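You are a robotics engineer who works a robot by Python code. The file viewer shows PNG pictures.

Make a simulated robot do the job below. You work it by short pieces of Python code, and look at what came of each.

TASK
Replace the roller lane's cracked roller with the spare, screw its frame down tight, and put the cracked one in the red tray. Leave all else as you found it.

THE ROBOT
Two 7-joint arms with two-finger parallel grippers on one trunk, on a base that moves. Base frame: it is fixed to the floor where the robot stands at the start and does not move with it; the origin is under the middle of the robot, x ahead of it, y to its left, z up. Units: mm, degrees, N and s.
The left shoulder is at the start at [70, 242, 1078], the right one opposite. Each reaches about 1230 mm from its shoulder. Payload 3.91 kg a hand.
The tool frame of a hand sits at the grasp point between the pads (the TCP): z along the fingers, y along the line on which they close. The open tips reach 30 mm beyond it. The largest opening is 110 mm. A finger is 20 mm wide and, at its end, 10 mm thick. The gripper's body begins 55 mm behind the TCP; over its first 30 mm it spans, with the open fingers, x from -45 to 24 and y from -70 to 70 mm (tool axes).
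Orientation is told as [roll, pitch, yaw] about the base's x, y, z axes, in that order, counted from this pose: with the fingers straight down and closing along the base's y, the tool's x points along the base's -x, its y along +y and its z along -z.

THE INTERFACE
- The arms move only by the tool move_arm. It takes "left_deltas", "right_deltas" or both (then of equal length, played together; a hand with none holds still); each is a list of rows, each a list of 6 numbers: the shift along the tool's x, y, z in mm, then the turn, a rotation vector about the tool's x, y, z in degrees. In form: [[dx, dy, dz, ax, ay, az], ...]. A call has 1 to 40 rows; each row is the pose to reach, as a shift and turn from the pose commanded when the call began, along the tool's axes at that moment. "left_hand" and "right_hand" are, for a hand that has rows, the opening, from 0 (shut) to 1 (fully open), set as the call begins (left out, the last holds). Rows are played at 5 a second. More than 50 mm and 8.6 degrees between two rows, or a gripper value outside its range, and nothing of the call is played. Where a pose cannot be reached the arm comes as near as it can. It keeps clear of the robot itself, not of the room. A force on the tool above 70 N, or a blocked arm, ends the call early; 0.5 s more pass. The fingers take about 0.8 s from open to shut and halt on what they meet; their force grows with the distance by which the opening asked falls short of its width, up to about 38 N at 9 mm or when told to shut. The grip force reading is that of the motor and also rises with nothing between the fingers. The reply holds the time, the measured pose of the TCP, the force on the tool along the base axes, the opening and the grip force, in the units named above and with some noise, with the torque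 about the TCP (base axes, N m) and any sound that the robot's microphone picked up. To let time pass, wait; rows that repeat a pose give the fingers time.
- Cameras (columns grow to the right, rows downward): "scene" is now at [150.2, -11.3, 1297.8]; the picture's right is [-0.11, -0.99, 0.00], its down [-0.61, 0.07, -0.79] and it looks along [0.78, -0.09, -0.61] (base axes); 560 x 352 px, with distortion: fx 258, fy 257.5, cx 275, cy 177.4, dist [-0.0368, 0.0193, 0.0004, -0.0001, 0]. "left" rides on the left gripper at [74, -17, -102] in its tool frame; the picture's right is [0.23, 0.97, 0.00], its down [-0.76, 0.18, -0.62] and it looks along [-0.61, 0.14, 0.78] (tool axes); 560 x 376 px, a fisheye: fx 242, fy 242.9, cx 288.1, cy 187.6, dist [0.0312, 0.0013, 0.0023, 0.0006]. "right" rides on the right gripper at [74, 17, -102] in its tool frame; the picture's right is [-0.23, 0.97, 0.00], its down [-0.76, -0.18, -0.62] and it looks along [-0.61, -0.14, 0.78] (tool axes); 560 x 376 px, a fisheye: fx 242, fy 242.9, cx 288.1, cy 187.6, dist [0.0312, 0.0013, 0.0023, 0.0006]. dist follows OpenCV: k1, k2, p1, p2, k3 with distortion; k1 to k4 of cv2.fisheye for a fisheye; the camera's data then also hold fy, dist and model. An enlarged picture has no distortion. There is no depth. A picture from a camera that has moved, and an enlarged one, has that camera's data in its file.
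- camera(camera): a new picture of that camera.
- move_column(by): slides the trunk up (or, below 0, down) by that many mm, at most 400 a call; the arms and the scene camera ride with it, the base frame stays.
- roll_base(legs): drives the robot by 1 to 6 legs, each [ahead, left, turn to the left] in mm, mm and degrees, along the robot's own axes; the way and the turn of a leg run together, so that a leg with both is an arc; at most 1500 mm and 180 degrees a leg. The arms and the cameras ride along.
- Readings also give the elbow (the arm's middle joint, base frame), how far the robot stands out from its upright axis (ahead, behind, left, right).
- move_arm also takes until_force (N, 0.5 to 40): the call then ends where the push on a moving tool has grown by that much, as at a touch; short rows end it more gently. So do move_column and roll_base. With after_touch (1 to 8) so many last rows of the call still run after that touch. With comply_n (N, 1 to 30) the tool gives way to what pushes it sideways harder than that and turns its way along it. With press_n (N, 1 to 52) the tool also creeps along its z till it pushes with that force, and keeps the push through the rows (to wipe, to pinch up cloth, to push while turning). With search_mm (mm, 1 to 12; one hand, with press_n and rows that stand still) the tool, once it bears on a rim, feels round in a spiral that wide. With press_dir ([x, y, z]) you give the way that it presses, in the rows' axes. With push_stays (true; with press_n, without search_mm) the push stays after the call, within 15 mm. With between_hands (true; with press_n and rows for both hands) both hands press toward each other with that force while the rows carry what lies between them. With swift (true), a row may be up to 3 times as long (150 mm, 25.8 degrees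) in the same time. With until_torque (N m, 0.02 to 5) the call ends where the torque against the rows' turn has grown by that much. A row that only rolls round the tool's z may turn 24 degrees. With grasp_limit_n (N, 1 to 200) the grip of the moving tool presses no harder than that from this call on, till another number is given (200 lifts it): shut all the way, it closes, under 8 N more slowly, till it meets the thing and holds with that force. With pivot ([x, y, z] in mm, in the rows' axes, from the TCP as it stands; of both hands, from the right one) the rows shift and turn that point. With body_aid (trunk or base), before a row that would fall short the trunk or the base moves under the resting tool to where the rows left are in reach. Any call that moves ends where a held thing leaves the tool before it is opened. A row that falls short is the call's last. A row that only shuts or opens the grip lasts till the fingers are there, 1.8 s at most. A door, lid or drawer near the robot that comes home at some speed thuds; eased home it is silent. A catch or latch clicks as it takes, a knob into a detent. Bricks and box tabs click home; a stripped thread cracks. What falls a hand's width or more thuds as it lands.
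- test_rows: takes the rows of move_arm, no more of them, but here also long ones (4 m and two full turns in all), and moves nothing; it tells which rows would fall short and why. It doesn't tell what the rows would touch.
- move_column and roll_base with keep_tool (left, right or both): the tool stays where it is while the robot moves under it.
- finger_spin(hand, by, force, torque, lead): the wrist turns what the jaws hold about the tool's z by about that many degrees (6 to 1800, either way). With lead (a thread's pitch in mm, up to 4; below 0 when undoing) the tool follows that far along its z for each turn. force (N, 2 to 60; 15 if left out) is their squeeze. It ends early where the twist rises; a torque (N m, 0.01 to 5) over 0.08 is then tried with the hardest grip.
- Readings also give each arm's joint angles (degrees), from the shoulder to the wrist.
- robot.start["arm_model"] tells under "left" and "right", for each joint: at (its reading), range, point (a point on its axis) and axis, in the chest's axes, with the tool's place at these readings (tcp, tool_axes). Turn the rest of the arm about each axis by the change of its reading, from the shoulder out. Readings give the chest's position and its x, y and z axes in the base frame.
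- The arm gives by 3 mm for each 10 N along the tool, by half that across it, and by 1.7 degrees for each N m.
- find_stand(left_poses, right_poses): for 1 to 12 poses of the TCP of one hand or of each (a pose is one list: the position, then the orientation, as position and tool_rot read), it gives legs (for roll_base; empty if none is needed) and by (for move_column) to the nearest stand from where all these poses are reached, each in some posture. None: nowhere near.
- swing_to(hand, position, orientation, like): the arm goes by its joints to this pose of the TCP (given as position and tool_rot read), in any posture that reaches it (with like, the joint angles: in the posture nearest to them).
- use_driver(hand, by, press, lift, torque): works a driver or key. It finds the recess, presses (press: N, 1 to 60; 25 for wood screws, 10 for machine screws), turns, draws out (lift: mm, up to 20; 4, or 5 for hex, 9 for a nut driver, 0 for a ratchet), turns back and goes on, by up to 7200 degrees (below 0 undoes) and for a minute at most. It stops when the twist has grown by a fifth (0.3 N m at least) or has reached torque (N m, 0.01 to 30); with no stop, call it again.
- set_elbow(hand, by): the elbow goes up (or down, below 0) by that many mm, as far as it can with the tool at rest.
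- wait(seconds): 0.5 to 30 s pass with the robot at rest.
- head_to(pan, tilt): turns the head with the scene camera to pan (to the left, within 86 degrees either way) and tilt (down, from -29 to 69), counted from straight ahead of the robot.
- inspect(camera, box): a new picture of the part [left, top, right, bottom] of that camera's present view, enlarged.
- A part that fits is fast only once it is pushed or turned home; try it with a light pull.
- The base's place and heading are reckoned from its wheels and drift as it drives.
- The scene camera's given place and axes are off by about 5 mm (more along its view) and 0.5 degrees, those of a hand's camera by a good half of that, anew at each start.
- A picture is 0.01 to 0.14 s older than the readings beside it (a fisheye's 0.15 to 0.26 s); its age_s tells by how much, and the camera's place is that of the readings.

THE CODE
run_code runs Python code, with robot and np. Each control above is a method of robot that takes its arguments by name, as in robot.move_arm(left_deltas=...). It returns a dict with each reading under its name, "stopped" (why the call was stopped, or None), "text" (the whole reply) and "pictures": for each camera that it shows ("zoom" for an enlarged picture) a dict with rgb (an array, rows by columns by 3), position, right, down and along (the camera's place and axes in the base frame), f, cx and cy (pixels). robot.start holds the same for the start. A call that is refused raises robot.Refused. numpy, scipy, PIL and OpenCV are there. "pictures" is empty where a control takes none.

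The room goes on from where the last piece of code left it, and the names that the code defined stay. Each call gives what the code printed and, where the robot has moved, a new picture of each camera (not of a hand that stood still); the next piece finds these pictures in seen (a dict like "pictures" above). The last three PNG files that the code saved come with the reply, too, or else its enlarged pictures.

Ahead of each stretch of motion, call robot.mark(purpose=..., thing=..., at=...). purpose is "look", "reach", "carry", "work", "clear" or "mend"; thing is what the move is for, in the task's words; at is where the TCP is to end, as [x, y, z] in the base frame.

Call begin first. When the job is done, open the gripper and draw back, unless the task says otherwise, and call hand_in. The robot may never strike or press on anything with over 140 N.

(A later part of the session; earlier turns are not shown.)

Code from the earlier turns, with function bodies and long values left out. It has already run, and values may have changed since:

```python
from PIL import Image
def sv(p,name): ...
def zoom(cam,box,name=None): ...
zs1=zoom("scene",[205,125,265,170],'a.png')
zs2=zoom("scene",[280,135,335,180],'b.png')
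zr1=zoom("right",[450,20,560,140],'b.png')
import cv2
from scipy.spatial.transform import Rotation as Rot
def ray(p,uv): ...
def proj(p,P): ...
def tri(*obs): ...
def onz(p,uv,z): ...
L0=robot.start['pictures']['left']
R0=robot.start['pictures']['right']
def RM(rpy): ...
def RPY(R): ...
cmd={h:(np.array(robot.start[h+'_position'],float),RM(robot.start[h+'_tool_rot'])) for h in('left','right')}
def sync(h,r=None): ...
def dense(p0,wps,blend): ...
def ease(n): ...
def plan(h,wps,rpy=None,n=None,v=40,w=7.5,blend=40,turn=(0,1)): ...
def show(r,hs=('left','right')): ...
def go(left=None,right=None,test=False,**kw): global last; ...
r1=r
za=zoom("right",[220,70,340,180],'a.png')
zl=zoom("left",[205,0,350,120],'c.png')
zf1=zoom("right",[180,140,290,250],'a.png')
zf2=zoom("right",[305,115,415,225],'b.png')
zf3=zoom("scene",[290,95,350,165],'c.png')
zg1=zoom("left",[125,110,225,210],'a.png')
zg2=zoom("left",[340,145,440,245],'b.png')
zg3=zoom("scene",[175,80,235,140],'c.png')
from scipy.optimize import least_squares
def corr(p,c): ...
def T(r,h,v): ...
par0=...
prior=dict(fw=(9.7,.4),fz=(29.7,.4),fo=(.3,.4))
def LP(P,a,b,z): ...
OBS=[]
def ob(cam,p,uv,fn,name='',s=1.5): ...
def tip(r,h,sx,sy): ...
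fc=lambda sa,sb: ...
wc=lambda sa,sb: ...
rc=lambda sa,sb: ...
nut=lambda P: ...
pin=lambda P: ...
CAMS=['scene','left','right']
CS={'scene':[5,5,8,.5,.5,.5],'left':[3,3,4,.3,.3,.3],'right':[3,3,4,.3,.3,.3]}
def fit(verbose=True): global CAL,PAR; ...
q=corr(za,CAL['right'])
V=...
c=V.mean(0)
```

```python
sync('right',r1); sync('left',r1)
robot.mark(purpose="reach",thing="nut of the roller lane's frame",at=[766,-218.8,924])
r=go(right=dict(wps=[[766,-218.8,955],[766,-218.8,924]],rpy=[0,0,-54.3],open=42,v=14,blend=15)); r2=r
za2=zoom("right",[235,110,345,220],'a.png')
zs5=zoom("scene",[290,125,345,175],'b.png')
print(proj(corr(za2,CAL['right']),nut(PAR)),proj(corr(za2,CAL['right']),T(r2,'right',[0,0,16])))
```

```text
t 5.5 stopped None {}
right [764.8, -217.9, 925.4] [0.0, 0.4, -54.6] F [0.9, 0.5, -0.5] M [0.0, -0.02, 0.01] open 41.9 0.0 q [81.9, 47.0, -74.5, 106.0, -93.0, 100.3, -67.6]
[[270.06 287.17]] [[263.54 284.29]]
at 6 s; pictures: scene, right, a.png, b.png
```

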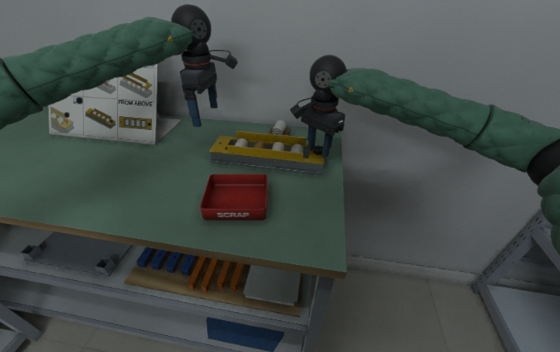

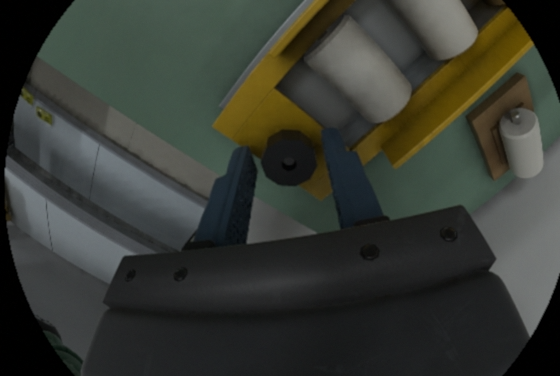

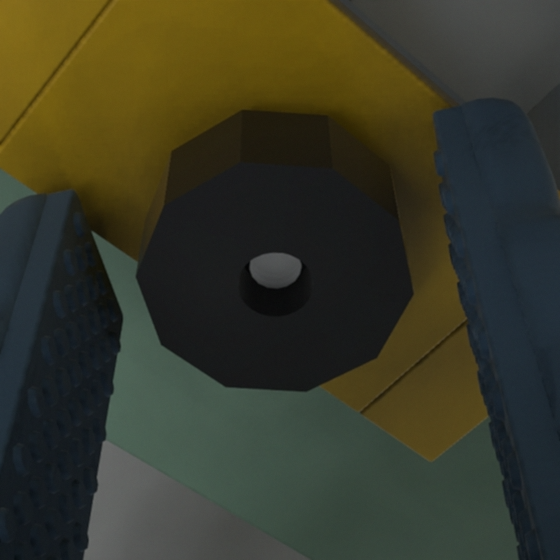

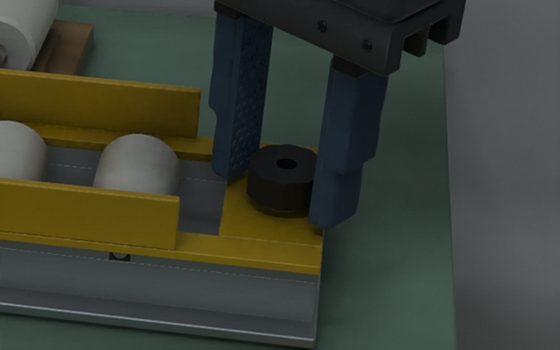

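```python
for i in range(3):
    c_=robot.camera(camera='right'); print(c_['pictures']['right']['position'],c_['pictures']['right']['along'].tolist(),list(c_.keys()))
def intool(r,h,P): return RM(r[h+'_tool_rot']).T@(np.array(P)-r[h+'_position'])
ob('right',za2,(275.5,284),nut,'nut2',3); ob('right',za2,(432,461),fc(1,-1),'fc2',3)
fit(False)
N=onz(corr(za2,CAL['right']),(275.5,284),PAR['zn']); print(N,intool(r2,'right',N),nut(PAR))
print('stud top',tri((corr(za2,CAL['right']),(275.5,265)),(corr(za,CAL['right']),(285,340))))
for z in (906,905,904,903,902): print(z,onz(corr(za2,CAL['right']),(275.5,265),z),onz(corr(za,CAL['right']),(285,339),z))
print(r2['text'])
```

```text
[ 736.9 -147.9 1026.8] [0.234, -0.573, -0.7854] ['stopped', 'text', 'taken', 'pictures']
[ 736.9 -147.9 1026.8] [0.234, -0.573, -0.7854] ['stopped', 'text', 'taken', 'pictures']
[ 736.9 -147.9 1026.8] [0.234, -0.573, -0.7854] ['stopped', 'text', 'taken', 'pictures']
{'cx': (811.98, 0.33), 'cy': (-76.45, 0.3), 'th': (-17.92, 0.1), 'zf': (890.29, 0.85), 'L': (166.97, 0.45), 'W': (45.66, 0.23), 'wl': (125.52, 0.39), 'ww': (30.64, 0.2), 'sp': (149.3, 0.43), 'zn': (908.02, 0.92), 'rl': (108.95, 0.49), 'zr': (914.37, 0.87), 'fw': (9.48, 0.17), 'fz': (29.68, 0.4), 'fo': (0.56, 0.26), 'rn': (16.0, 100.0), 'an': (0.0, 100.0)}
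{'scene': array([ 4.11, -1.32,  2.34, -0.14,  0.54,  0.26]), 'left': array([ 0.97,  0.15, -2.34, -0.07,  0.07,  0.2 ]), 'right': array([ 0.17, -0.51,  5.9 ,  0.13, -0.06,  0.17])}
[ 766.3  -218.12  908.02] [-1.17  1.09 17.37] [ 766.05 -218.52  908.02]
stud top (array([ 767.75, -221.75,  897.53]), array([0.08, 0.08]))
906 [ 765.81 -216.92  906.  ] [ 765.63 -217.93  906.  ]
905 [ 766.05 -217.49  905.  ] [ 765.86 -218.36  905.  ]
904 [ 766.29 -218.06  904.  ] [ 766.09 -218.79  904.  ]
903 [ 766.53 -218.63  903.  ] [ 766.32 -219.22  903.  ]
902 [ 766.76 -219.2   902.  ] [ 766.54 -219.65  902.  ]
time: 5.5
left_position: [839.0, 91.0, 1020.3]
left_tool_rot: [0.0, -0.2, 72.6]
left_ft_force: [0.2, 1.0, -0.4]
left_moment: [-0.02, -0.04, 0.02]
left_opening: 110.1
left_grasp_force: 0.1
left_joint angles: [94.5, 31.8, -81.2, 90.8, -86.6, 100.8, -47.9]
left_elbow: [547.6, 494.2, 1122.6]
right_position: [764.8, -217.9, 925.4]
right_tool_rot: [0.0, 0.4, -54.6]
right_ft_force: [0.9, 0.5, -0.5]
right_moment: [0.0, -0.02, 0.01]
right_opening: 41.9
right_grasp_force: 0.0
right_joint angles: [81.9, 47.0, -74.5, 106.0, -93.0, 100.3, -67.6]
right_elbow: [461.5, -614.4, 1033.7]
right joints allow a turn about the tool's z of: [240.0, -100.0]
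trunk travel left (down, up): [-523.0, 417.0]
robot x, y, heading: [2.3, 0.4, 0.1]
stands out: [910.0, 270.0, 583.0, 706.0]
chest position: [11.3, -0.3, 1077.9]
chest axes: [[0.9999, 0.0, -0.0108], [0.0, 1.0, 0.0011], [0.0108, -0.0011, 0.9999]]
head pan, tilt: [-6.5, 37.4]
at 6 s; pictures: none, as the robot has not moved
```

```python
sync('right',r2)
robot.mark(purpose="reach",thing="nut of the roller lane's frame",at=[766.1,-218.4,924])
r=go(right=dict(wps=[[766.1,-218.4,924]],rpy=[0,0,-54.3],open=0,v=0.8))
robot.mark(purpose="work",thing="nut of the roller lane's frame",at=[766.1,-218.4,925])
r=robot.finger_spin(hand="right",by=-180,force=30,torque=1.0,lead=-2); last=r
print(r['text'])
za3=zoom("right",[235,110,345,220],'a.png')
zs6=zoom("scene",[290,125,345,175],'b.png')
```

```text
t 6.4 stopped None {}
right [764.9, -217.7, 925.5] [-0.2, 0.0, -54.5] F [-8.0, 2.3, 4.6] M [-0.05, 0.22, -0.01] open 31.0 38.2 q [81.9, 46.9, -74.6, 105.9, -93.2, 100.5, -67.6]
time: 15.3
left_position: [838.9, 93.6, 1021.0]
left_tool_rot: [0.0, -0.2, 72.6]
left_ft_force: [-0.3, -0.7, -1.5]
left_mean force: [0.2, -0.02, -0.07]
left_moment: [0.0, -0.03, 0.02]
left_opening: 110.1
left_grasp_force: 0.1
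left_joint angles: [94.4, 31.8, -81.2, 90.8, -86.6, 100.8, -47.9]
left_elbow: [546.9, 496.9, 1125.5]
right_position: [765.4, -218.6, 927.1]
right_tool_rot: [-0.1, 0.0, 5.5]
right_ft_force: [0.8, -0.2, 0.5]
right_mean force: [-0.17, -0.41, -1.29]
right_moment: [0.0, 0.0, 0.0]
right_opening: 47.9
right_grasp_force: 0.0
right_joint angles: [80.8, 46.8, -72.8, 106.0, -93.8, 101.5, -127.7]
right_elbow: [464.7, -615.5, 1024.4]
trunk travel left (down, up): [-524.0, 416.0]
robot x, y, heading: [2.3, 0.4, 0.1]
stands out: [909.0, 270.0, 584.0, 705.0]
chest position: [11.7, -1.4, 1078.2]
chest axes: [[0.9999, 0.0001, -0.0107], [0.0, 1.0, 0.001], [0.0107, -0.001, 0.9999]]
head pan, tilt: [-6.5, 37.4]
fingers rolled: -180.0
strokes: 2
at 15 s; pictures: scene, right, a.png, b.png
```

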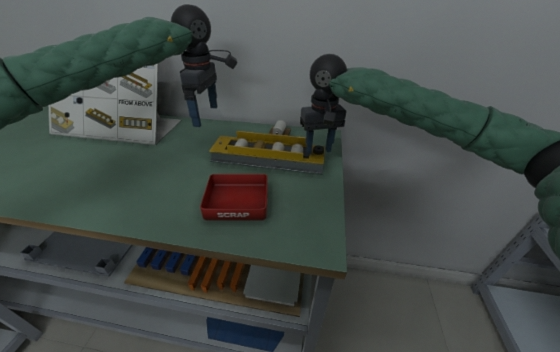

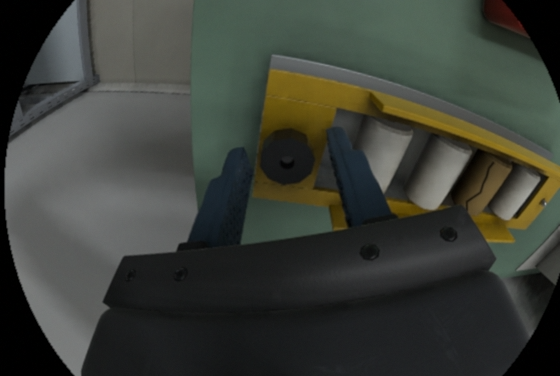

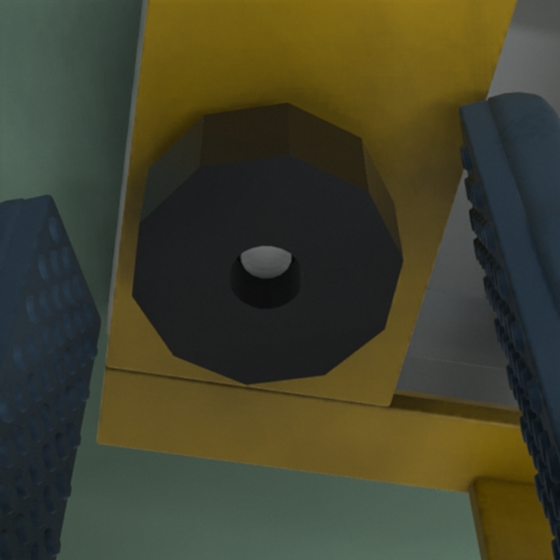

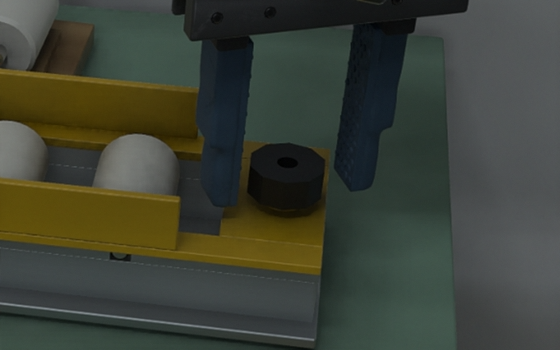

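```python
def crop(p,box,k=6,gain=1):
    im=np.clip(p['rgb'][box[1]:box[3],box[0]:box[2]].astype(float)*gain,0,255).astype(np.uint8)
    return cv2.resize(im,None,fx=k,fy=k,interpolation=cv2.INTER_CUBIC)
def shift(p,q,box,m=8):
    a=crop(p,box,8).astype(np.float32); b=crop(q,[box[0]-m,box[1]-m,box[2]+m,box[3]+m],8).astype(np.float32)
    s=cv2.matchTemplate(b,a,cv2.TM_CCOEFF_NORMED); _,v,_,l=cv2.minMaxLoc(s); return np.array(l)/8-m,round(v,3)
print('hole',shift(zs5,zs6,[270,152,304,174]),'nut top edge',shift(zs5,zs6,[272,140,310,175]),'slot',shift(zs5,zs6,[100,235,190,270]),'corner',shift(zs5,zs6,[290,250,335,290]))
Image.fromarray(np.hstack([crop(zs5,[235,130,340,230],5,2),crop(zs6,[235,130,340,230],5,2)])).save('a.png')
q=corr(za3,CAL['right'])
for z in (908,908.5,909,909.5): print(z,onz(q,(265.5,277),z))
print(onz(q,(97,443),PAR['zf']),fc(1,-1)(PAR),onz(q,(390,406),PAR['zf']),wc(1,-1)(PAR))
```

```text
hole (array([ 0.75, -1.25]), 0.986) nut top edge (array([ 0.75, -1.12]), 0.988) slot (array([0.12, 0.  ]), 0.99) corner (array([0.5, 0. ]), 0.994)
908 [ 767.67 -219.94  908.  ]
908.5 [ 767.35 -219.9   908.5 ]
909 [ 767.04 -219.85  909.  ]
909.5 [ 766.72 -219.81  909.5 ]
[ 804.38 -250.61  890.29] [ 804.06 -249.37  890.29] [ 803.32 -206.73  890.29] [ 802.52 -205.31  890.29]
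at 15 s; pictures: a.png
```

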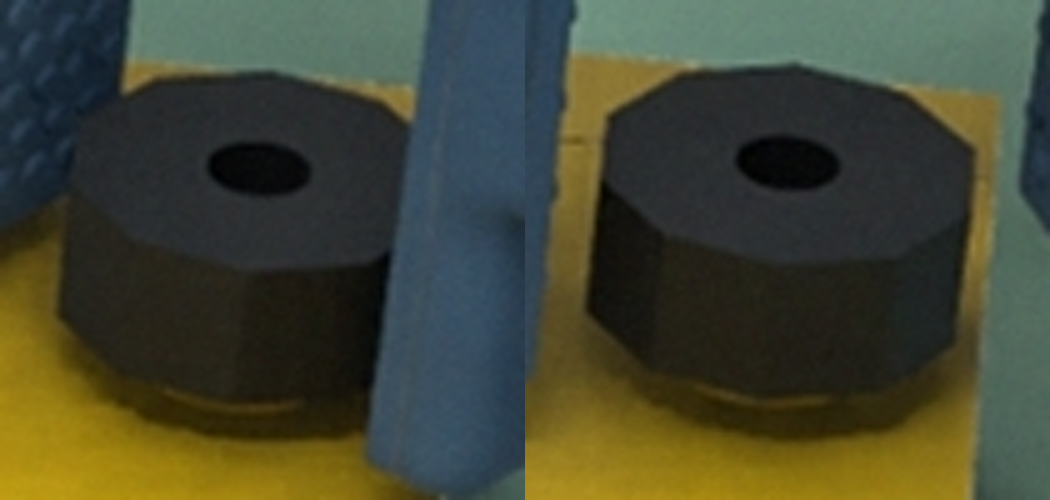

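```python
r3=last
for r_,p in((r1,za),(r2,za2),(r3,za3)):
    R=RM(r_['right_tool_rot']); print(intool(r_,'right',p['position']),(R.T@p['along']).round(4).tolist(),(R.T@p['right']).round(4).tolist(),p['f'],p['cx'],p['cy'])
print(intool(r3,'right',onz(corr(za3,CAL['right']),(265.5,277),908.6)))
print(proj(corr(za3,CAL['right']),[T(r3,'right',[0,0,18.5]),T(r3,'right',[0,0,17.4]),tip(r3,'right',1,1)(PAR),tip(r3,'right',1,-1)(PAR),tip(r3,'right',-1,-1)(PAR)]))
print(proj(corr(za2,CAL['right']),[T(r2,'right',[0,0,17.4]),tip(r2,'right',1,1)(PAR),tip(r2,'right',1,-1)(PAR),tip(r2,'right',-1,-1)(PAR)]))
```

```text
[  73.8    17.54 -101.63] [-0.6072, -0.1427, 0.7816] [-0.2287, 0.9735, 0.0001] 1025.8 319.2 570.7
[  73.93   17.81 -100.89] [-0.6081, -0.1412, 0.7812] [-0.2263, 0.9739, -0.0001] 1174.4 269.9 396.7
[  72.74   16.47 -101.33] [-0.6061, -0.1421, 0.7825] [-0.2292, 0.9734, -0.0007] 1174.4 269.9 396.7
[-1.76 -1.43 18.5 ]
[[274.11 261.88]
 [274.15 267.02]
 [463.83  97.79]
 [ 56.63 187.39]
 [106.61 314.62]]
[[263.89 277.27]
 [427.28 114.75]
 [ 71.47 191.5 ]
 [119.94 318.29]]
at 15 s; pictures: none, as the robot has not moved
```

```python
zl_b=zoom("left",[205,0,350,120]); print(zl['position'],zl_b['position'],zl['along'].tolist(),zl_b['along'].tolist(),shift(zl,zl_b,[220,360,290,430]), shift(zl,zl_b,[60,150,120,210]))
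print(zs1['position'],zf3['position'],zs5['position'],zs6['position'],zs1['along'].tolist(),zs5['along'].tolist(),zs6['along'].tolist())
for h in('left','right'):
    p=robot.start['pictures'][h]; R=RM(robot.start[h+'_tool_rot']); print(intool(robot.start,h,p['position']),(R.T@p['along']).round(4).tolist(),(R.T@p['right']).round(4).tolist())
print(intool(r1,'left',zl['position']),intool(r3,'left',zl_b['position']))
```

```text
[ 834.9   15.1 1122.5] [ 834.9   15.5 1122.4] [0.0476, 0.6223, -0.7813] [0.0475, 0.6223, -0.7813] (array([-1.88, -2.5 ]), 0.99) (array([-2.38, -3.25]), 0.997)
[ 150.2  -11.3 1297.8] [ 152.9  -11.3 1298.4] [ 152.9  -11.5 1298.4] [ 152.8  -11.4 1298.4] [0.784, -0.089, -0.6144] [0.7827, -0.089, -0.6161] [0.7827, -0.089, -0.616]
[  71.98  -16.9  -101.87] [-0.6075, 0.1419, 0.7816] [0.2283, 0.9736, 0.0006]
[  73.98   17.4  -103.07] [-0.6078, -0.1394, 0.7818] [-0.2259, 0.9742, -0.002]
[  73.36  -18.91 -102.36] [  75.37  -19.54 -101.66]
at 15 s; pictures: 070_zoom.png
```

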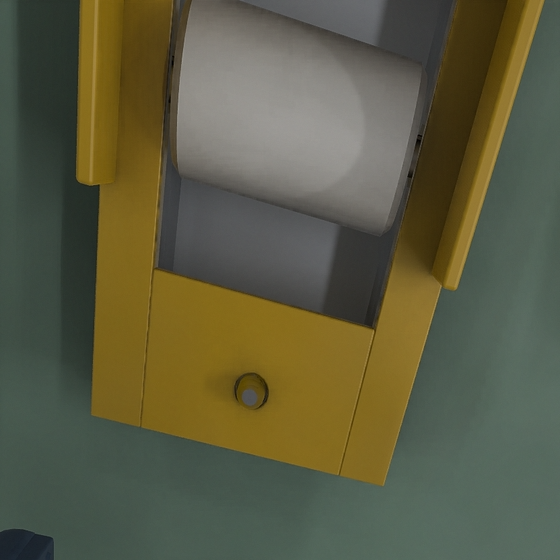

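```python
MOUNT={}
for h,s in(('right',1),('left',-1)):
    al=np.array([-0.6073,-0.1418*s,0.7817]); al/=np.linalg.norm(al); ri=np.array([-0.2274*s,0.9738,0]); ri-=al*(al@ri); ri/=np.linalg.norm(ri)
    MOUNT[h]=(np.array([73.8,17.2*s,-101.8]),np.stack([ri,np.cross(al,ri),al],1))
def tp(p,h):
    A=np.stack([p['right'],p['down'],p['along']],1); R=Rot.from_matrix(A@MOUNT[h][1].T).as_matrix()
    return np.array(p['position'])-R@MOUNT[h][0],R
def true(h):
    p,R=tp(robot.camera(camera=h)['pictures'][h],h); return p,R
def fake(r,**pics):
    d=dict(r)
    for h,p in pics.items():
        P,R=tp(p,h); d[h+'_position']=P; d[h+'_tool_rot']=RPY(R)
    return d
def sync(h,r=None): cmd[h]=true(h)
r1t=fake(r1,left=zl,right=za)
for n,p,h in(('l1',zl,'left'),('r1',za,'right'),('r2',za2,'right'),('r3',za3,'right'),('l0',L0,'left'),('r0',R0,'right')): P,R=tp(p,h); print(n,P,RPY(R))
spec=[('right',1,-1),('right',-1,-1),('right',1,1),('left',1,-1),('left',-1,-1),('left',1,1),('left',-1,1),('right',1,1),('right',-1,1),('right',1,-1),('left',-1,-1),('left',1,-1)]
for i,s_ in enumerate(spec):
    o=list(OBS[i]); o[3]=tip(r1t,*s_); OBS[i]=tuple(o)
r2t=fake(r2,right=za2); r3t=fake(r3,right=za3)
for r_,p,uvs in((r2t,za2,[(433,113),(75,190),(122,318)]),(r3t,za3,[(461,105),(50,196),(100,322)])):
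    for uv,s_ in zip(uvs,[(1,1),(1,-1),(-1,-1)]): ob('right',p,uv,tip(r_,'right',*s_),'tip',3)
fit()
print(nut(PAR),intool(r2t,'right',nut(PAR)))
N=onz(corr(za3,CAL['right']),(265.5,277),PAR['zn']+.6); print(N,intool(r3t,'right',N))
```

```text
l1 [ 840.72   90.71 1020.74] [-0.03 -0.04 72.53]
r1 [ 766.05 -207.63  976.84] [  0.09  -0.21 -44.78]
r2 [ 765.33 -217.48  924.55] [ -0.01   0.35 -54.54]
r3 [ 766.38 -219.27  926.53] [-0.04  0.07  5.4 ]
l0 [ 593.53  245.81 1050.18] [-0.03  0.08  0.05]
r0 [ 758.07 -478.19 1048.16] [0.11 0.09 0.09]
{'cx': (812.85, 0.32), 'cy': (-76.47, 0.28), 'th': (-18.2, 0.1), 'zf': (890.18, 0.85), 'L': (166.91, 0.45), 'W': (45.62, 0.24), 'wl': (125.49, 0.39), 'ww': (30.65, 0.2), 'sp': (149.29, 0.43), 'zn': (907.8, 0.92), 'rl': (108.95, 0.49), 'zr': (914.29, 0.88), 'fw': (9.49, 0.14), 'fz': (29.68, 0.4), 'fo': (0.7, 0.21), 'rn': (16.0, 100.0), 'an': (0.0, 100.0)}
{'scene': array([ 2.64, -1.73,  3.38, -0.14,  0.63,  0.45]), 'left': array([-0.94, -0.09, -2.95, -0.15,  0.09,  0.35]), 'right': array([ 0.22, -0.87,  6.18,  0.11, -0.03,  0.3 ])}
[('rtip', [-0.0, -0.4]), ('rtip', [0.2, 3.2]), ('rtip', [-1.2, -0.0]), ('ltip', [-2.2, 1.7]), ('ltip', [-2.9, -0.5]), ('ltip', [1.0, -0.4]), ('ltip', [1.2, -1.2]), ('sstip', [-1.6, 1.8]), ('sstip', [1.2, -0.1]), ('sstip', [-0.2, -0.1]), ('sstip', [0.6, -1.1]), ('sstip', [-1.1, -1.3]), ('sfc', [-1.1, -0.9]), ('sfc', [1.5, 0.7]), ('sfc', [-0.9, 0.1]), ('sfc', [-0.9, -0.7]), ('spin', [0.9, 0.7]), ('snut', [0.6, 0.5]), ('swc', [-0.3, 1.7]), ('swc', [-0.6, -0.3]), ('swc', [0.4, 0.4]), ('swc', [0.4, -1.3]), ('src', [0.3, -0.3]), ('src', [0.3, 0.0]), ('src', [0.3, 0.4]), ('src', [0.2, -0.1]), ('rnut0', [-0.7, 1.1]), ('rfc0', [0.6, -0.9]), ('rfc0', [-3.6, -2.2]), ('rfc', [0.3, -0.4]), ('rfc', [-0.0, 0.2]), ('rwc', [0.8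, -1.0]), ('rwc', [1.2, 1.1]), ('rnut', [0.7, -0.4]), ('lfc', [0.6, -1.4]), ('lfc', [-1.0, 0.0]), ('lwc', [1.4, 0.5]), ('lwc', [-0.7, 1.4]), ('lpin', [0.9, -0.5]), ('rnut2', [-2.4, 2.2]), ('rfc2', [-2.6, 4.4]), ('rtip', [-1.0, -1.5]), ('rtip', [-0.3, -0.2]), ('rtip', [1.2, -1.5]), ('rtip', [-3.0, 0.8]), ('rtip', [1.0, -1.0]), ('rtip', [1.2, -1.0])]
[ 766.22 -218.29  907.8 ] [-1.27  0.25 16.74]
[ 767.11 -219.71  908.4 ] [-0.71 -0.5  18.12]
at 15 s; pictures: none, as the robot has not moved
```

```python
robot.mark(purpose="work",thing="nut of the roller lane's frame",at=[766.8,-219.5,930])
r=robot.finger_spin(hand="right",by=-960,force=15,lead=-1.25); last=r; r4=r
print(r['text'][-700:]); show(r,['right'])
za4=zoom("right",[235,110,345,220],'a.png')
zs7=zoom("scene",[290,125,345,175],'b.png')
print(tp(za4,'right')[0],'hole',shift(zs5,zs7,[270,152,304,174],20),'slot',shift(zs5,zs7,[100,235,190,270]),'corner',shift(zs5,zs7,[290,250,335,290]))
```

```text
86.6, 100.8, -47.9]
left_elbow: [546.9, 496.9, 1125.5]
right_position: [767.1, -218.1, 931.0]
right_tool_rot: [0.4, -0.1, -113.9]
right_ft_force: [-0.5, -0.1, 0.1]
right_mean force: [-0.84, -0.39, -2.02]
right_moment: [0.01, -0.01, -0.06]
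right_opening: 46.8
right_grasp_force: 0.1
right_joint angles: [78.0, 45.9, -68.6, 106.0, -95.7, 104.2, -8.4]
right_elbow: [465.7, -607.8, 1008.4]
trunk travel left (down, up): [-525.0, 415.0]
robot x, y, heading: [2.3, 0.4, 0.1]
stands out: [910.0, 270.0, 584.0, 701.0]
chest position: [11.0, -1.7, 1078.3]
chest axes: [[0.9999, 0.0001, -0.0108], [-0.0001, 1.0, 0.0009], [0.0108, -0.0009, 0.9999]]
head pan, tilt: [-6.5, 37.4]
fingers rolled: -960.0
strokes: 7
t 64.7 stopped None {}
right [767.1, -218.1, 931.0] [0.4, -0.1, -113.9] F [-0.5, -0.1, 0.1] M [0.01, -0.01, -0.06] open 46.8 0.1 q [78.0, 45.9, -68.6, 106.0, -95.7, 104.2, -8.4]
[ 765.46 -217.15  932.51] hole (array([-18.62,   1.75]), 0.638) slot (array([0.25, 1.25]), 0.982) corner (array([0.5 , 1.38]), 0.987)
at 65 s; pictures: scene, right, a.png, b.png
```

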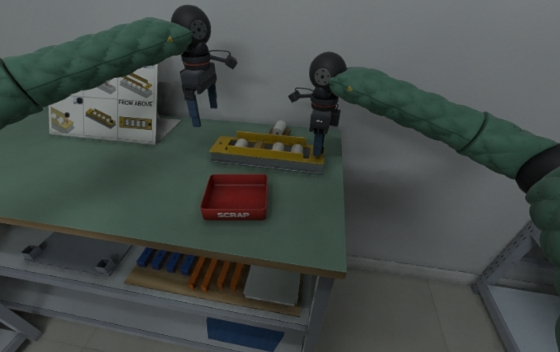

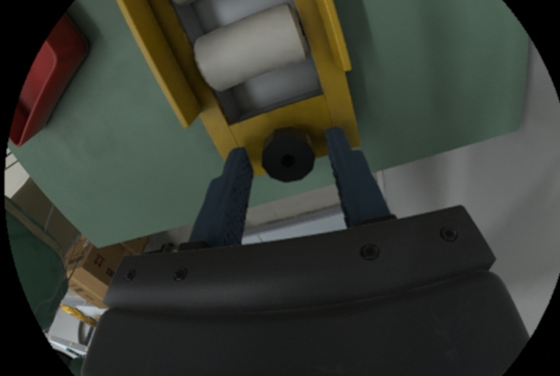

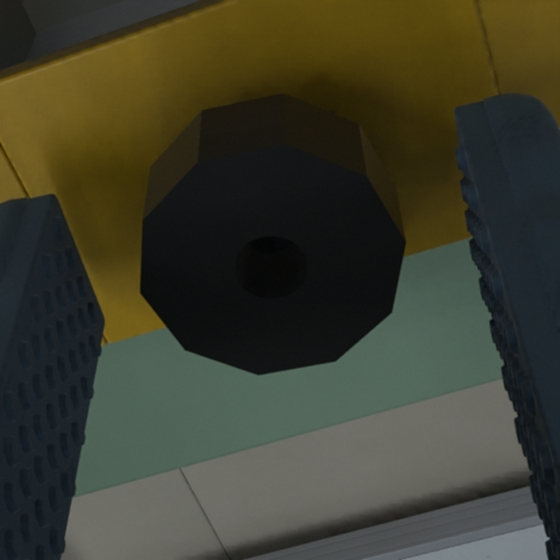

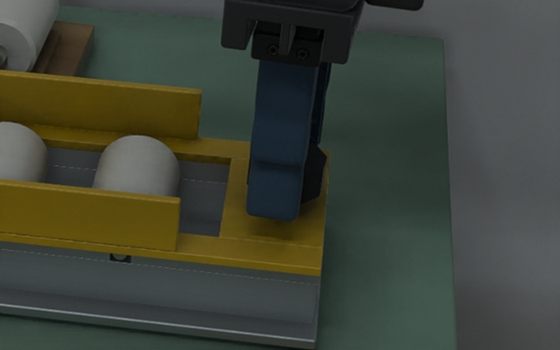

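```python
def fitnut(p,uvs,rn=None,h='right'):
    q=corr(p,CAL[h]); P,R=tp(p,h); n=len(uvs); rn=rn or RN
    def pts(x): a=np.radians(x[3]+36*np.arange(n)); return P+(R@np.stack([x[0]+rn*np.cos(a),x[1]+rn*np.sin(a),x[2]+0*a])).T
    best=min((least_squares(lambda x:(proj(q,pts(x))-uvs).ravel(),[0,0,20,a0]) for a0 in(-120,0,120)),key=lambda s:s.cost)
    print('in tool',best.x,'world',P+R@best.x[:3],'rms',np.sqrt(np.mean(best.fun**2)).round(2)); return best.x
V=np.array([onz(corr(za,CAL['right']),uv,PAR['zn']) for uv in [(196,330),(203,380),(240,417),(291,428),(341,411),(372,370),(369,317),(333,277),(277,264),(224,284)]]); RN=np.linalg.norm(V-V.mean(0),axis=1).mean(); print(RN)
fitnut(za2,[(241,163),(330,168),(395,218),(413,290),(378,357),(307,391),(224,385),(160,343),(136,273),(166,204)])
fitnut(za3,[(201,165),(290,155),(367,190),(403,258),(387,328),(326,375),(246,384),(173,355),(133,292),(141,220)])
fitnut(za4,[(199,162),(286,146),(365,176),(406,241),(393,312),(336,362),(259,375),(185,351),(141,291),(143,219)])
Image.fromarray(crop(za4,[120,80,430,390],2,3)).save('a.png')
```

```text
15.837042445142178
in tool [-0.92  0.56 16.68 -0.42] world [ 766.27 -217.82  907.87] rms 1.5
in tool [ -0.81  -0.38  18.35 -13.29] world [ 767.2  -219.59  908.17] rms 1.18
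in tool [ -1.01   0.13  20.36 -17.02] world [ 765.28 -218.24  912.16] rms 0.91
at 65 s; pictures: a.png
```

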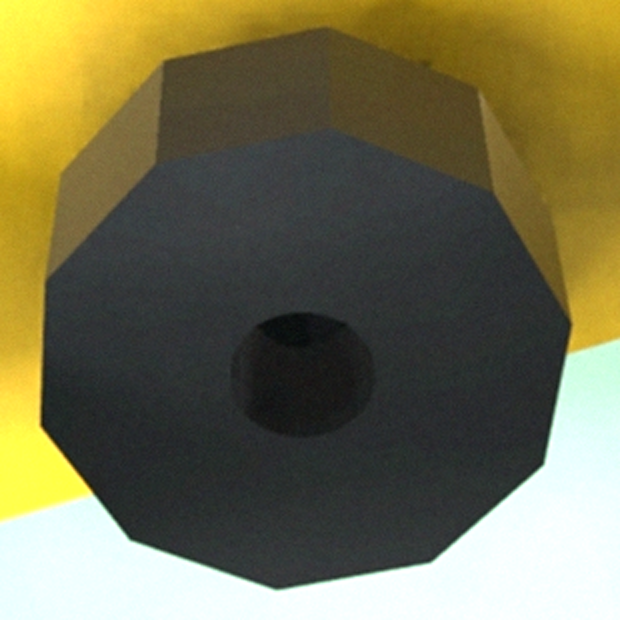

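```python
sync('right')
robot.mark(purpose="work",thing="nut of the roller lane's frame",at=[765.4,-217.8,936])
r=go(right=dict(wps=[[765.4,-217.8,929.3]],open=36,v=3))
r=robot.finger_spin(hand="right",by=-1440,force=15,lead=-1.25); last=r; r5=r
print(r['text'][-400:]); show(r,['right'])
za5=zoom("right",[235,110,345,220],'a.png')
zs8=zoom("scene",[290,125,345,175],'b.png')
print(tp(za5,'right')[0],'hole',shift(zs5,zs8,[270,152,304,174],30),'slot',shift(zs5,zs8,[100,235,190,270]),'corner',shift(zs5,zs8,[290,250,335,290]))
```

```text
t 65.7 stopped None {}
right [766.9, -220.0, 928.8] [0.3, -0.1, -113.9] F [0.5, 0.1, -0.1] M [-0.04, 0.01, 0.0] open 35.8 0.0 q [81.1, 46.8, -73.0, 106.0, -93.9, 101.5, -8.3]
.5]
right_elbow: [465.4, -612.8, 1025.1]
trunk travel left (down, up): [-524.0, 416.0]
robot x, y, heading: [2.3, 0.4, 0.1]
stands out: [910.0, 270.0, 584.0, 704.0]
chest position: [11.5, -0.4, 1077.5]
chest axes: [[0.9999, 0.0, -0.0108], [0.0, 1.0, 0.001], [0.0108, -0.001, 0.9999]]
head pan, tilt: [-6.5, 37.4]
fingers rolled: -320.0
strokes: 3
stopped: it has come off its thread and is still held
t 81.2 stopped it has come off its thread and is still held {}
right [766.8, -218.9, 934.5] [-0.4, -0.5, 26.4] F [0.4, 0.2, -0.6] M [0.0, 0.0, -0.01] open 30.1 14.4 q [80.6, 46.6, -71.7, 106.0, -94.1, 102.3, -148.5]
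[ 765.91 -218.23  934.43] hole (array([  2.12, -21.5 ]), 0.751) slot (array([-0.12, -0.62]), 0.986) corner (array([ 0.38, -0.62]), 0.989)
at 81 s; pictures: scene, right, a.png, b.png
```

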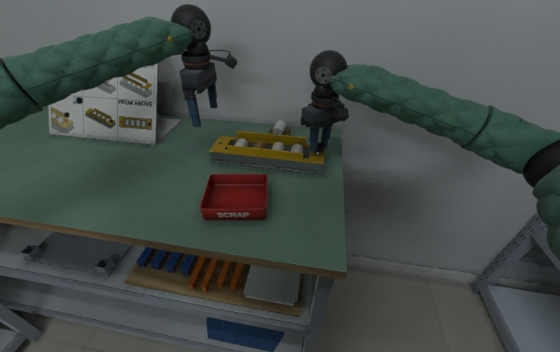

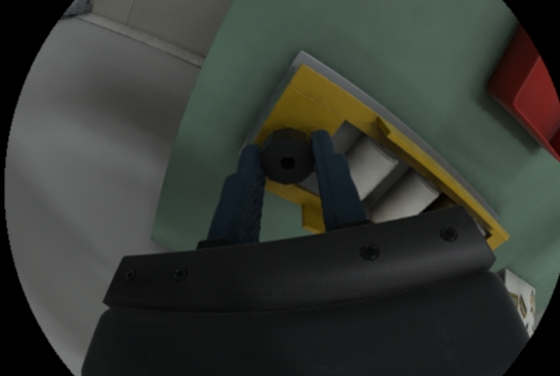

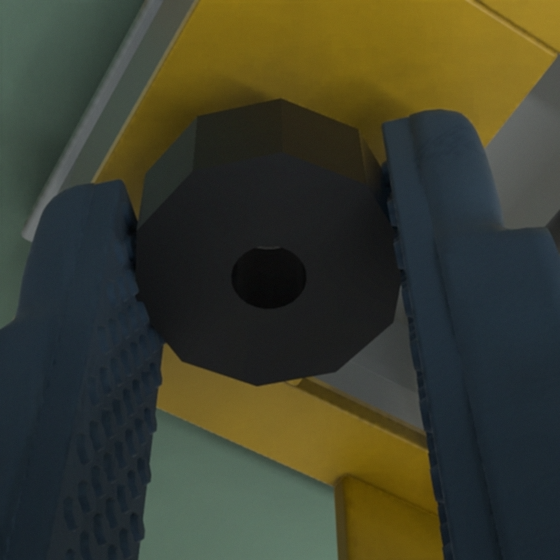

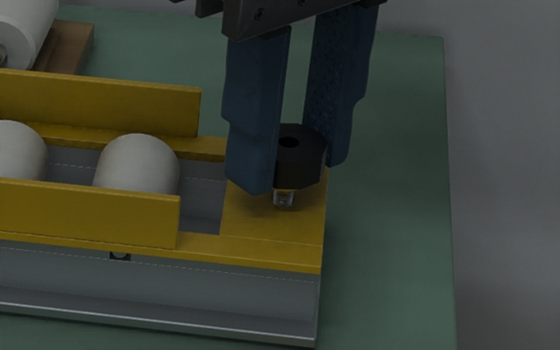

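```python
x5=fitnut(za5,[(194,169),(282,154),(360,185),(402,250),(394,322),(337,372),(258,385),(181,361),(137,299),(137,227)])
def LW(a,b,z): return LP(PAR,a,b,z)
sync('right'); p0=cmd['right'][0]
NP=LW(-170,-140,896); print(NP)
robot.mark(purpose="carry",thing="nut of the roller lane's frame",at=[NP[0],NP[1],886])
r=go(right=dict(wps=[p0+[0,0,42],[NP[0],NP[1],965],NP],rpy=[0,0,-18.2],v=22,blend=[22,40],turn=(0.15,0.9)))
za6=zoom("right",[235,110,345,220],'a.png')
zs9=zoom("scene",[285,185,345,240],'b.png')
```

```text
in tool [ -0.76  -0.2   18.17 -17.37] world [ 766.82 -218.1   916.26] rms 1.9
[ 607.62 -156.36  896.  ]
t 84.5 stopped None {}
right [606.4, -157.2, 897.2] [-0.2, -0.1, -18.0] F [-0.7, 0.6, 0.4] M [0.02, 0.01, 0.0] open 29.5 36.5 q [80.1, 49.1, -76.8, 126.8, -92.6, 98.4, -85.2]
at 84 s; pictures: scene, right, a.png, b.png
```

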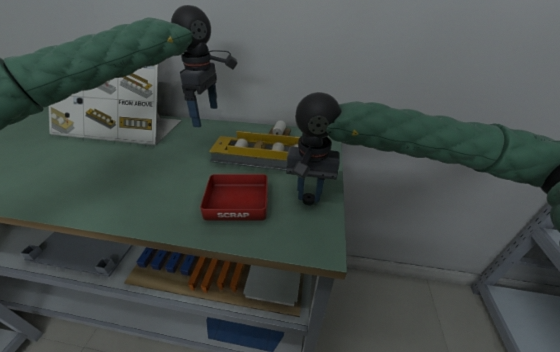

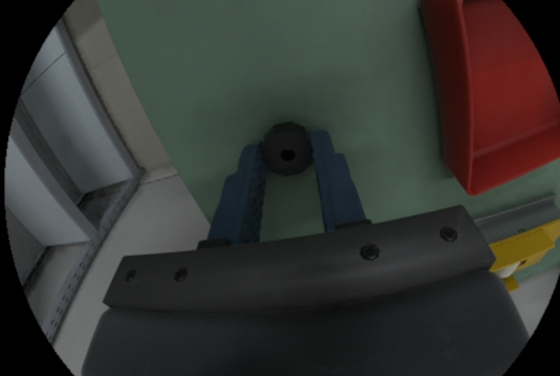

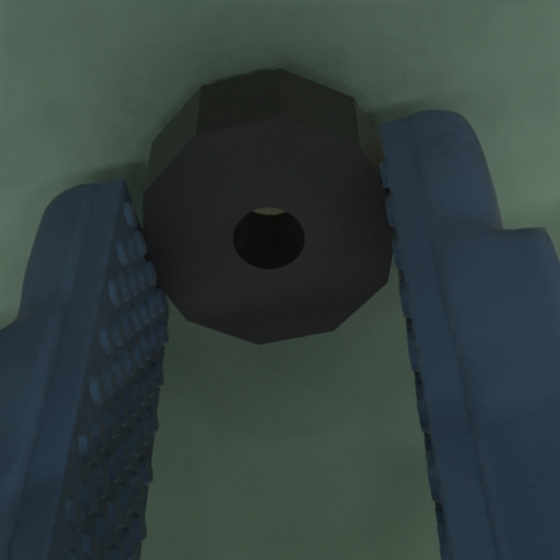

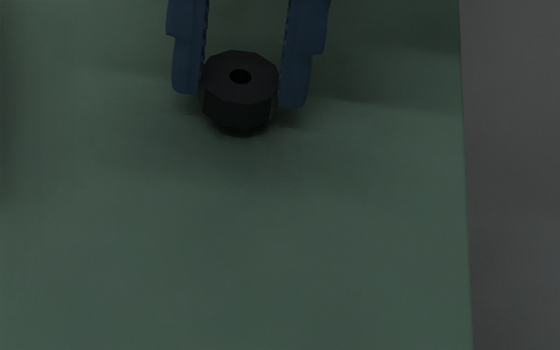

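```python
x6=fitnut(za6,[(197,133),(279,117),(353,145),(393,210),(388,281),(334,331),(259,344),(187,320),(145,262),(145,191)])
print(tp(za6,'right')[0]); print(last['text'][-900:])
zl_c=zoom("left",[205,0,350,120],'b.png'); print(zl_c['position'],shift(zl,zl_c,[220,360,290,430],30), shift(zl,zl_c,[60,150,120,210],30))
Image.fromarray(crop(za6,[120,50,430,360],2,3)).save('a.png')
Image.fromarray(crop(zs9,[160,20,330,170],4,3)).save('c.png')
```

```text
in tool [ -1.    -0.26  27.37 -18.12] world [ 607.14 -156.85  869.86] rms 1.92
[ 606.27 -156.2   897.23]
ft_position: [839.2, 93.7, 1020.9]
left_tool_rot: [0.0, -0.2, 72.6]
left_ft_force: [0.4, -0.5, 0.1]
left_moment: [0.0, -0.03, 0.01]
left_opening: 110.1
left_grasp_force: 0.0
left_joint angles: [94.4, 31.8, -81.3, 90.7, -86.7, 100.7, -48.0]
left_elbow: [547.7, 494.6, 1118.7]
right_position: [606.4, -157.2, 897.2]
right_tool_rot: [-0.2, -0.1, -18.0]
right_ft_force: [-0.7, 0.6, 0.4]
right_moment: [0.02, 0.01, 0.0]
right_opening: 29.5
right_grasp_force: 36.5
right_joint angles: [80.1, 49.1, -76.8, 126.8, -92.6, 98.4, -85.2]
right_elbow: [446.5, -627.0, 1021.3]
right joints allow a turn about the tool's z of: [260.0, -80.0]
trunk travel left (down, up): [-524.0, 416.0]
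robot x, y, heading: [2.3, 0.4, 0.1]
stands out: [910.0, 270.0, 583.0, 715.0]
chest position: [10.9, -2.0, 1078.6]
chest axes: [[0.9999, 0.0, -0.0103], [0.0, 1.0, 0.0009], [0.0103, -0.0009, 0.9999]]
head pan, tilt: [-6.5, 37.4]
[ 834.1   17.1 1122.7] (array([-0.38, -2.62]), 0.99) (array([-0.88, -3.75]), 0.997)
at 84 s; pictures: b.png, a.png, c.png
```

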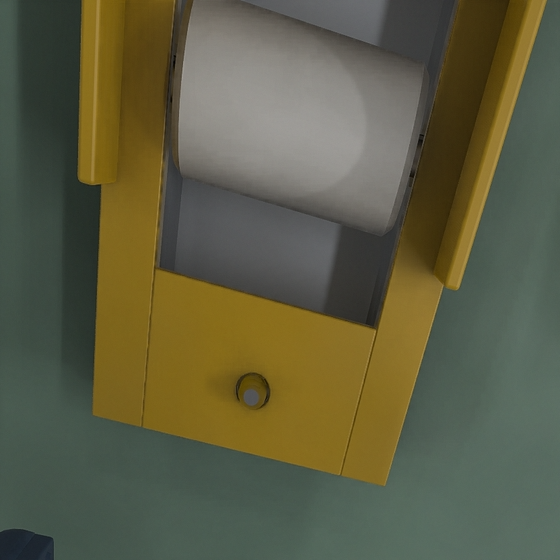

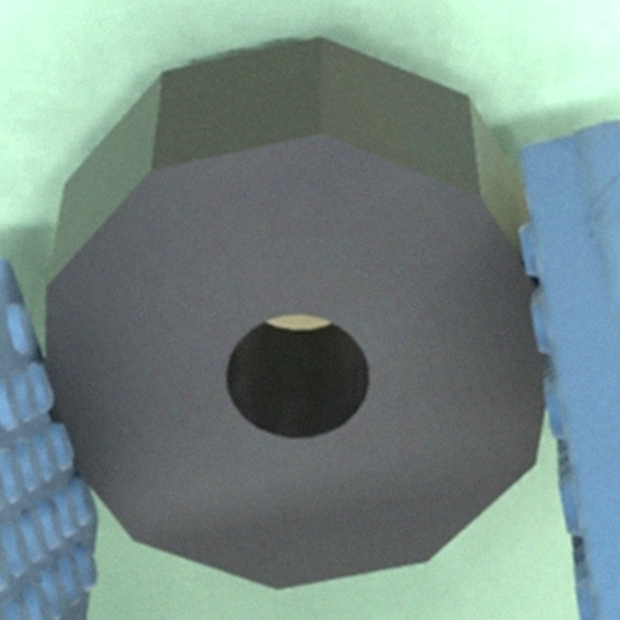

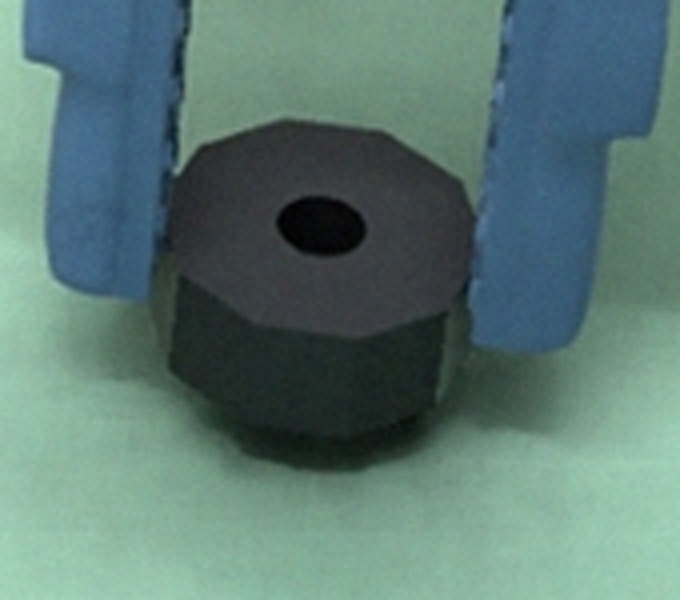

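```python
sync('right'); p0=cmd['right'][0]
robot.mark(purpose="carry",thing="nut of the roller lane's frame",at=[p0[0],p0[1],895])
r=go(right=dict(wps=[p0+[0,0,-7]],v=1.2),until_force=2.5)
za7=zoom("right",[235,110,345,220],'a.png'); print(tp(za7,'right')[0], shift(za6,za7,[225,195,315,280],20))
```

```text
t 85.9 stopped stopped in row 5 (right hand): the force on the tool changed by as much as was asked; the commanded pose now lies on the row's line, as far along as the tool got {}
right [607.7, -156.8, 892.6] [-0.3, -0.1, -18.0] F [-0.1, -0.6, 2.0] M [-0.03, 0.05, 0.0] open 29.5 36.4 q [79.8, 49.2, -76.9, 126.8, -92.8, 98.3, -85.3]
[ 607.64 -156.83  894.59] (array([0., 0.]), 0.995)
at 86 s; pictures: scene, a.png
```

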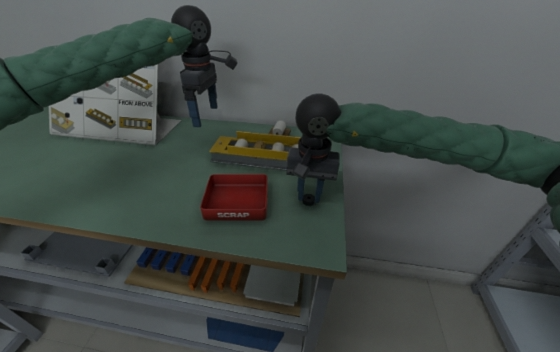

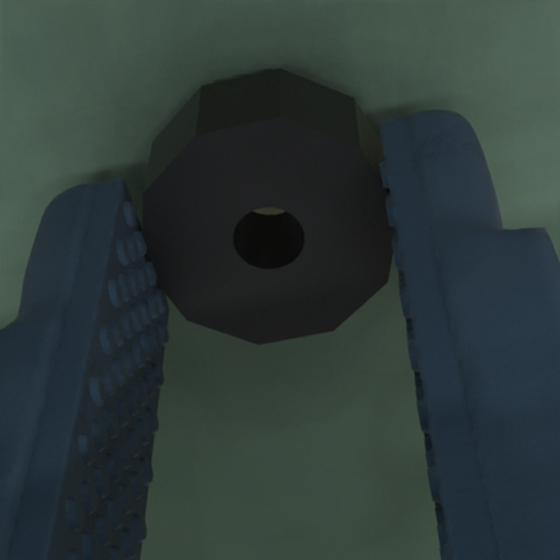

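```python
def est(h,r=None):
    r=r or last; p,R=true(h)
    return (p+np.array(r[h+'_position']))/2, Rot.from_matrix(np.stack([R,RM(r[h+'_tool_rot'])])).mean().as_matrix()
def sync(h,r=None): cmd[h]=est(h,r)
sync('right'); sync('left'); NUTPOSE=cmd['right']; print(NUTPOSE[0],cmd['left'][0])
FC=LW(0,0,962)
robot.mark(purpose="clear",thing="nut of the roller lane's frame",at=list(NUTPOSE[0]+[0,0,70]))
rows,end=plan('right',[NUTPOSE[0]+[0,0,70]],v=22)
r=robot.move_arm(right_deltas=[[0]*6]*2+rows.tolist(),right_hand=46/110); last=r; cmd['right']=end; show(r,['right'])
robot.mark(purpose="reach",thing="roller lane's frame",at=list(FC))
r=go(left=dict(wps=[LW(0,0,1000),FC],rpy=[0,0,71.8],v=28,blend=36))
zl2=zoom("left",[150,0,430,215],'a.png')
zs10=zoom("scene",[215,105,335,180],'b.png')
print(est('left')[0],cmd['left'][0],est('right')[0],cmd['right'][0])
```

```text
[ 607.67 -156.82  893.59] [ 839.6    93.39 1020.88]
t 87.9 stopped None {}
right [607.6, -156.9, 964.3] [0.0, 0.0, -18.2] F [0.2, 0.0, 0.4] M [0.02, 0.02, 0.02] open 45.3 0.1 q [84.2, 48.3, -73.1, 126.0, -86.4, 102.4, -84.5]
t 90.2 stopped None {}
left [812.9, -78.1, 960.3] [-0.2, -0.1, 71.6] F [-0.3, -0.6, 0.4] M [-0.02, 0.03, 0.0] open 110.1 0.1 q [91.3, 18.3, -83.2, 88.0, -89.7, 96.8, -38.5]
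[812.64 -78.01 960.78] [812.85 -76.47 962.  ] [ 607.68 -157.33  964.45] [ 607.67 -156.82  963.59]
at 90 s; pictures: scene, right, left, a.png, b.png
```

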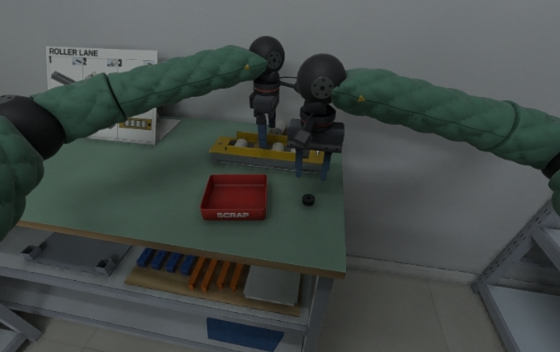

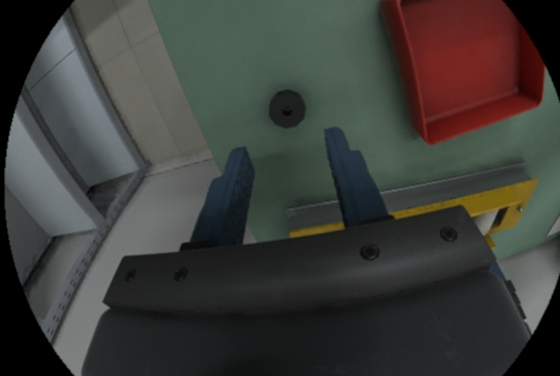

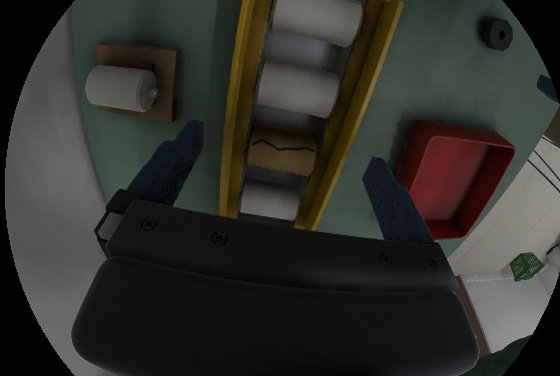

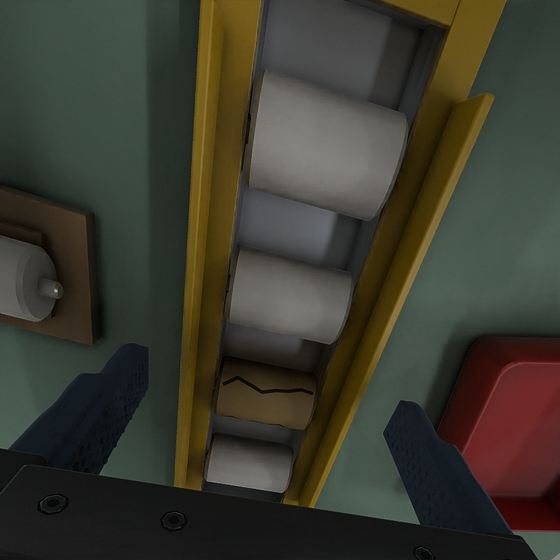

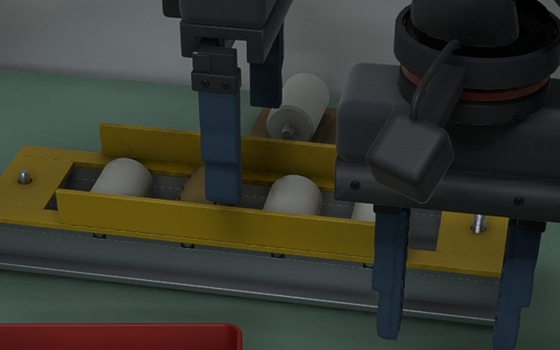

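```python
def overlay(p,cam,lines=(),pts=(),name='a.png',k=2,gain=1.5):
    im=crop(p,[0,0,p['rgb'].shape[1],p['rgb'].shape[0]],k,gain).copy(); q=corr(p,CAL[cam])
    for a,b in lines:
        uv=((proj(q,np.linspace(a,b,30))+.5)*k-.5); cv2.polylines(im,[(uv*16).astype(np.int32)],False,(255,0,255),1,cv2.LINE_AA,4)
    for P in pts:
        uv=(proj(q,P)[0]+.5)*k-.5; cv2.drawMarker(im,tuple(int(round(t)) for t in uv),(0,255,255),cv2.MARKER_CROSS,12,1)
    Image.fromarray(im).save(name)
overlay(zl2,'left',[(rc(s,-1)(PAR),rc(s,1)(PAR)) for s in(1,-1)]+[(wc(s,-1)(PAR),wc(s,1)(PAR)) for s in(1,-1)],name='a.png')
zsp=zoom("left",[75,30,190,135],'b.png')
zc2=zoom("scene",[40,40,170,120],'c.png')
```

```text
at 90 s; pictures: a.png, b.png, c.png
```

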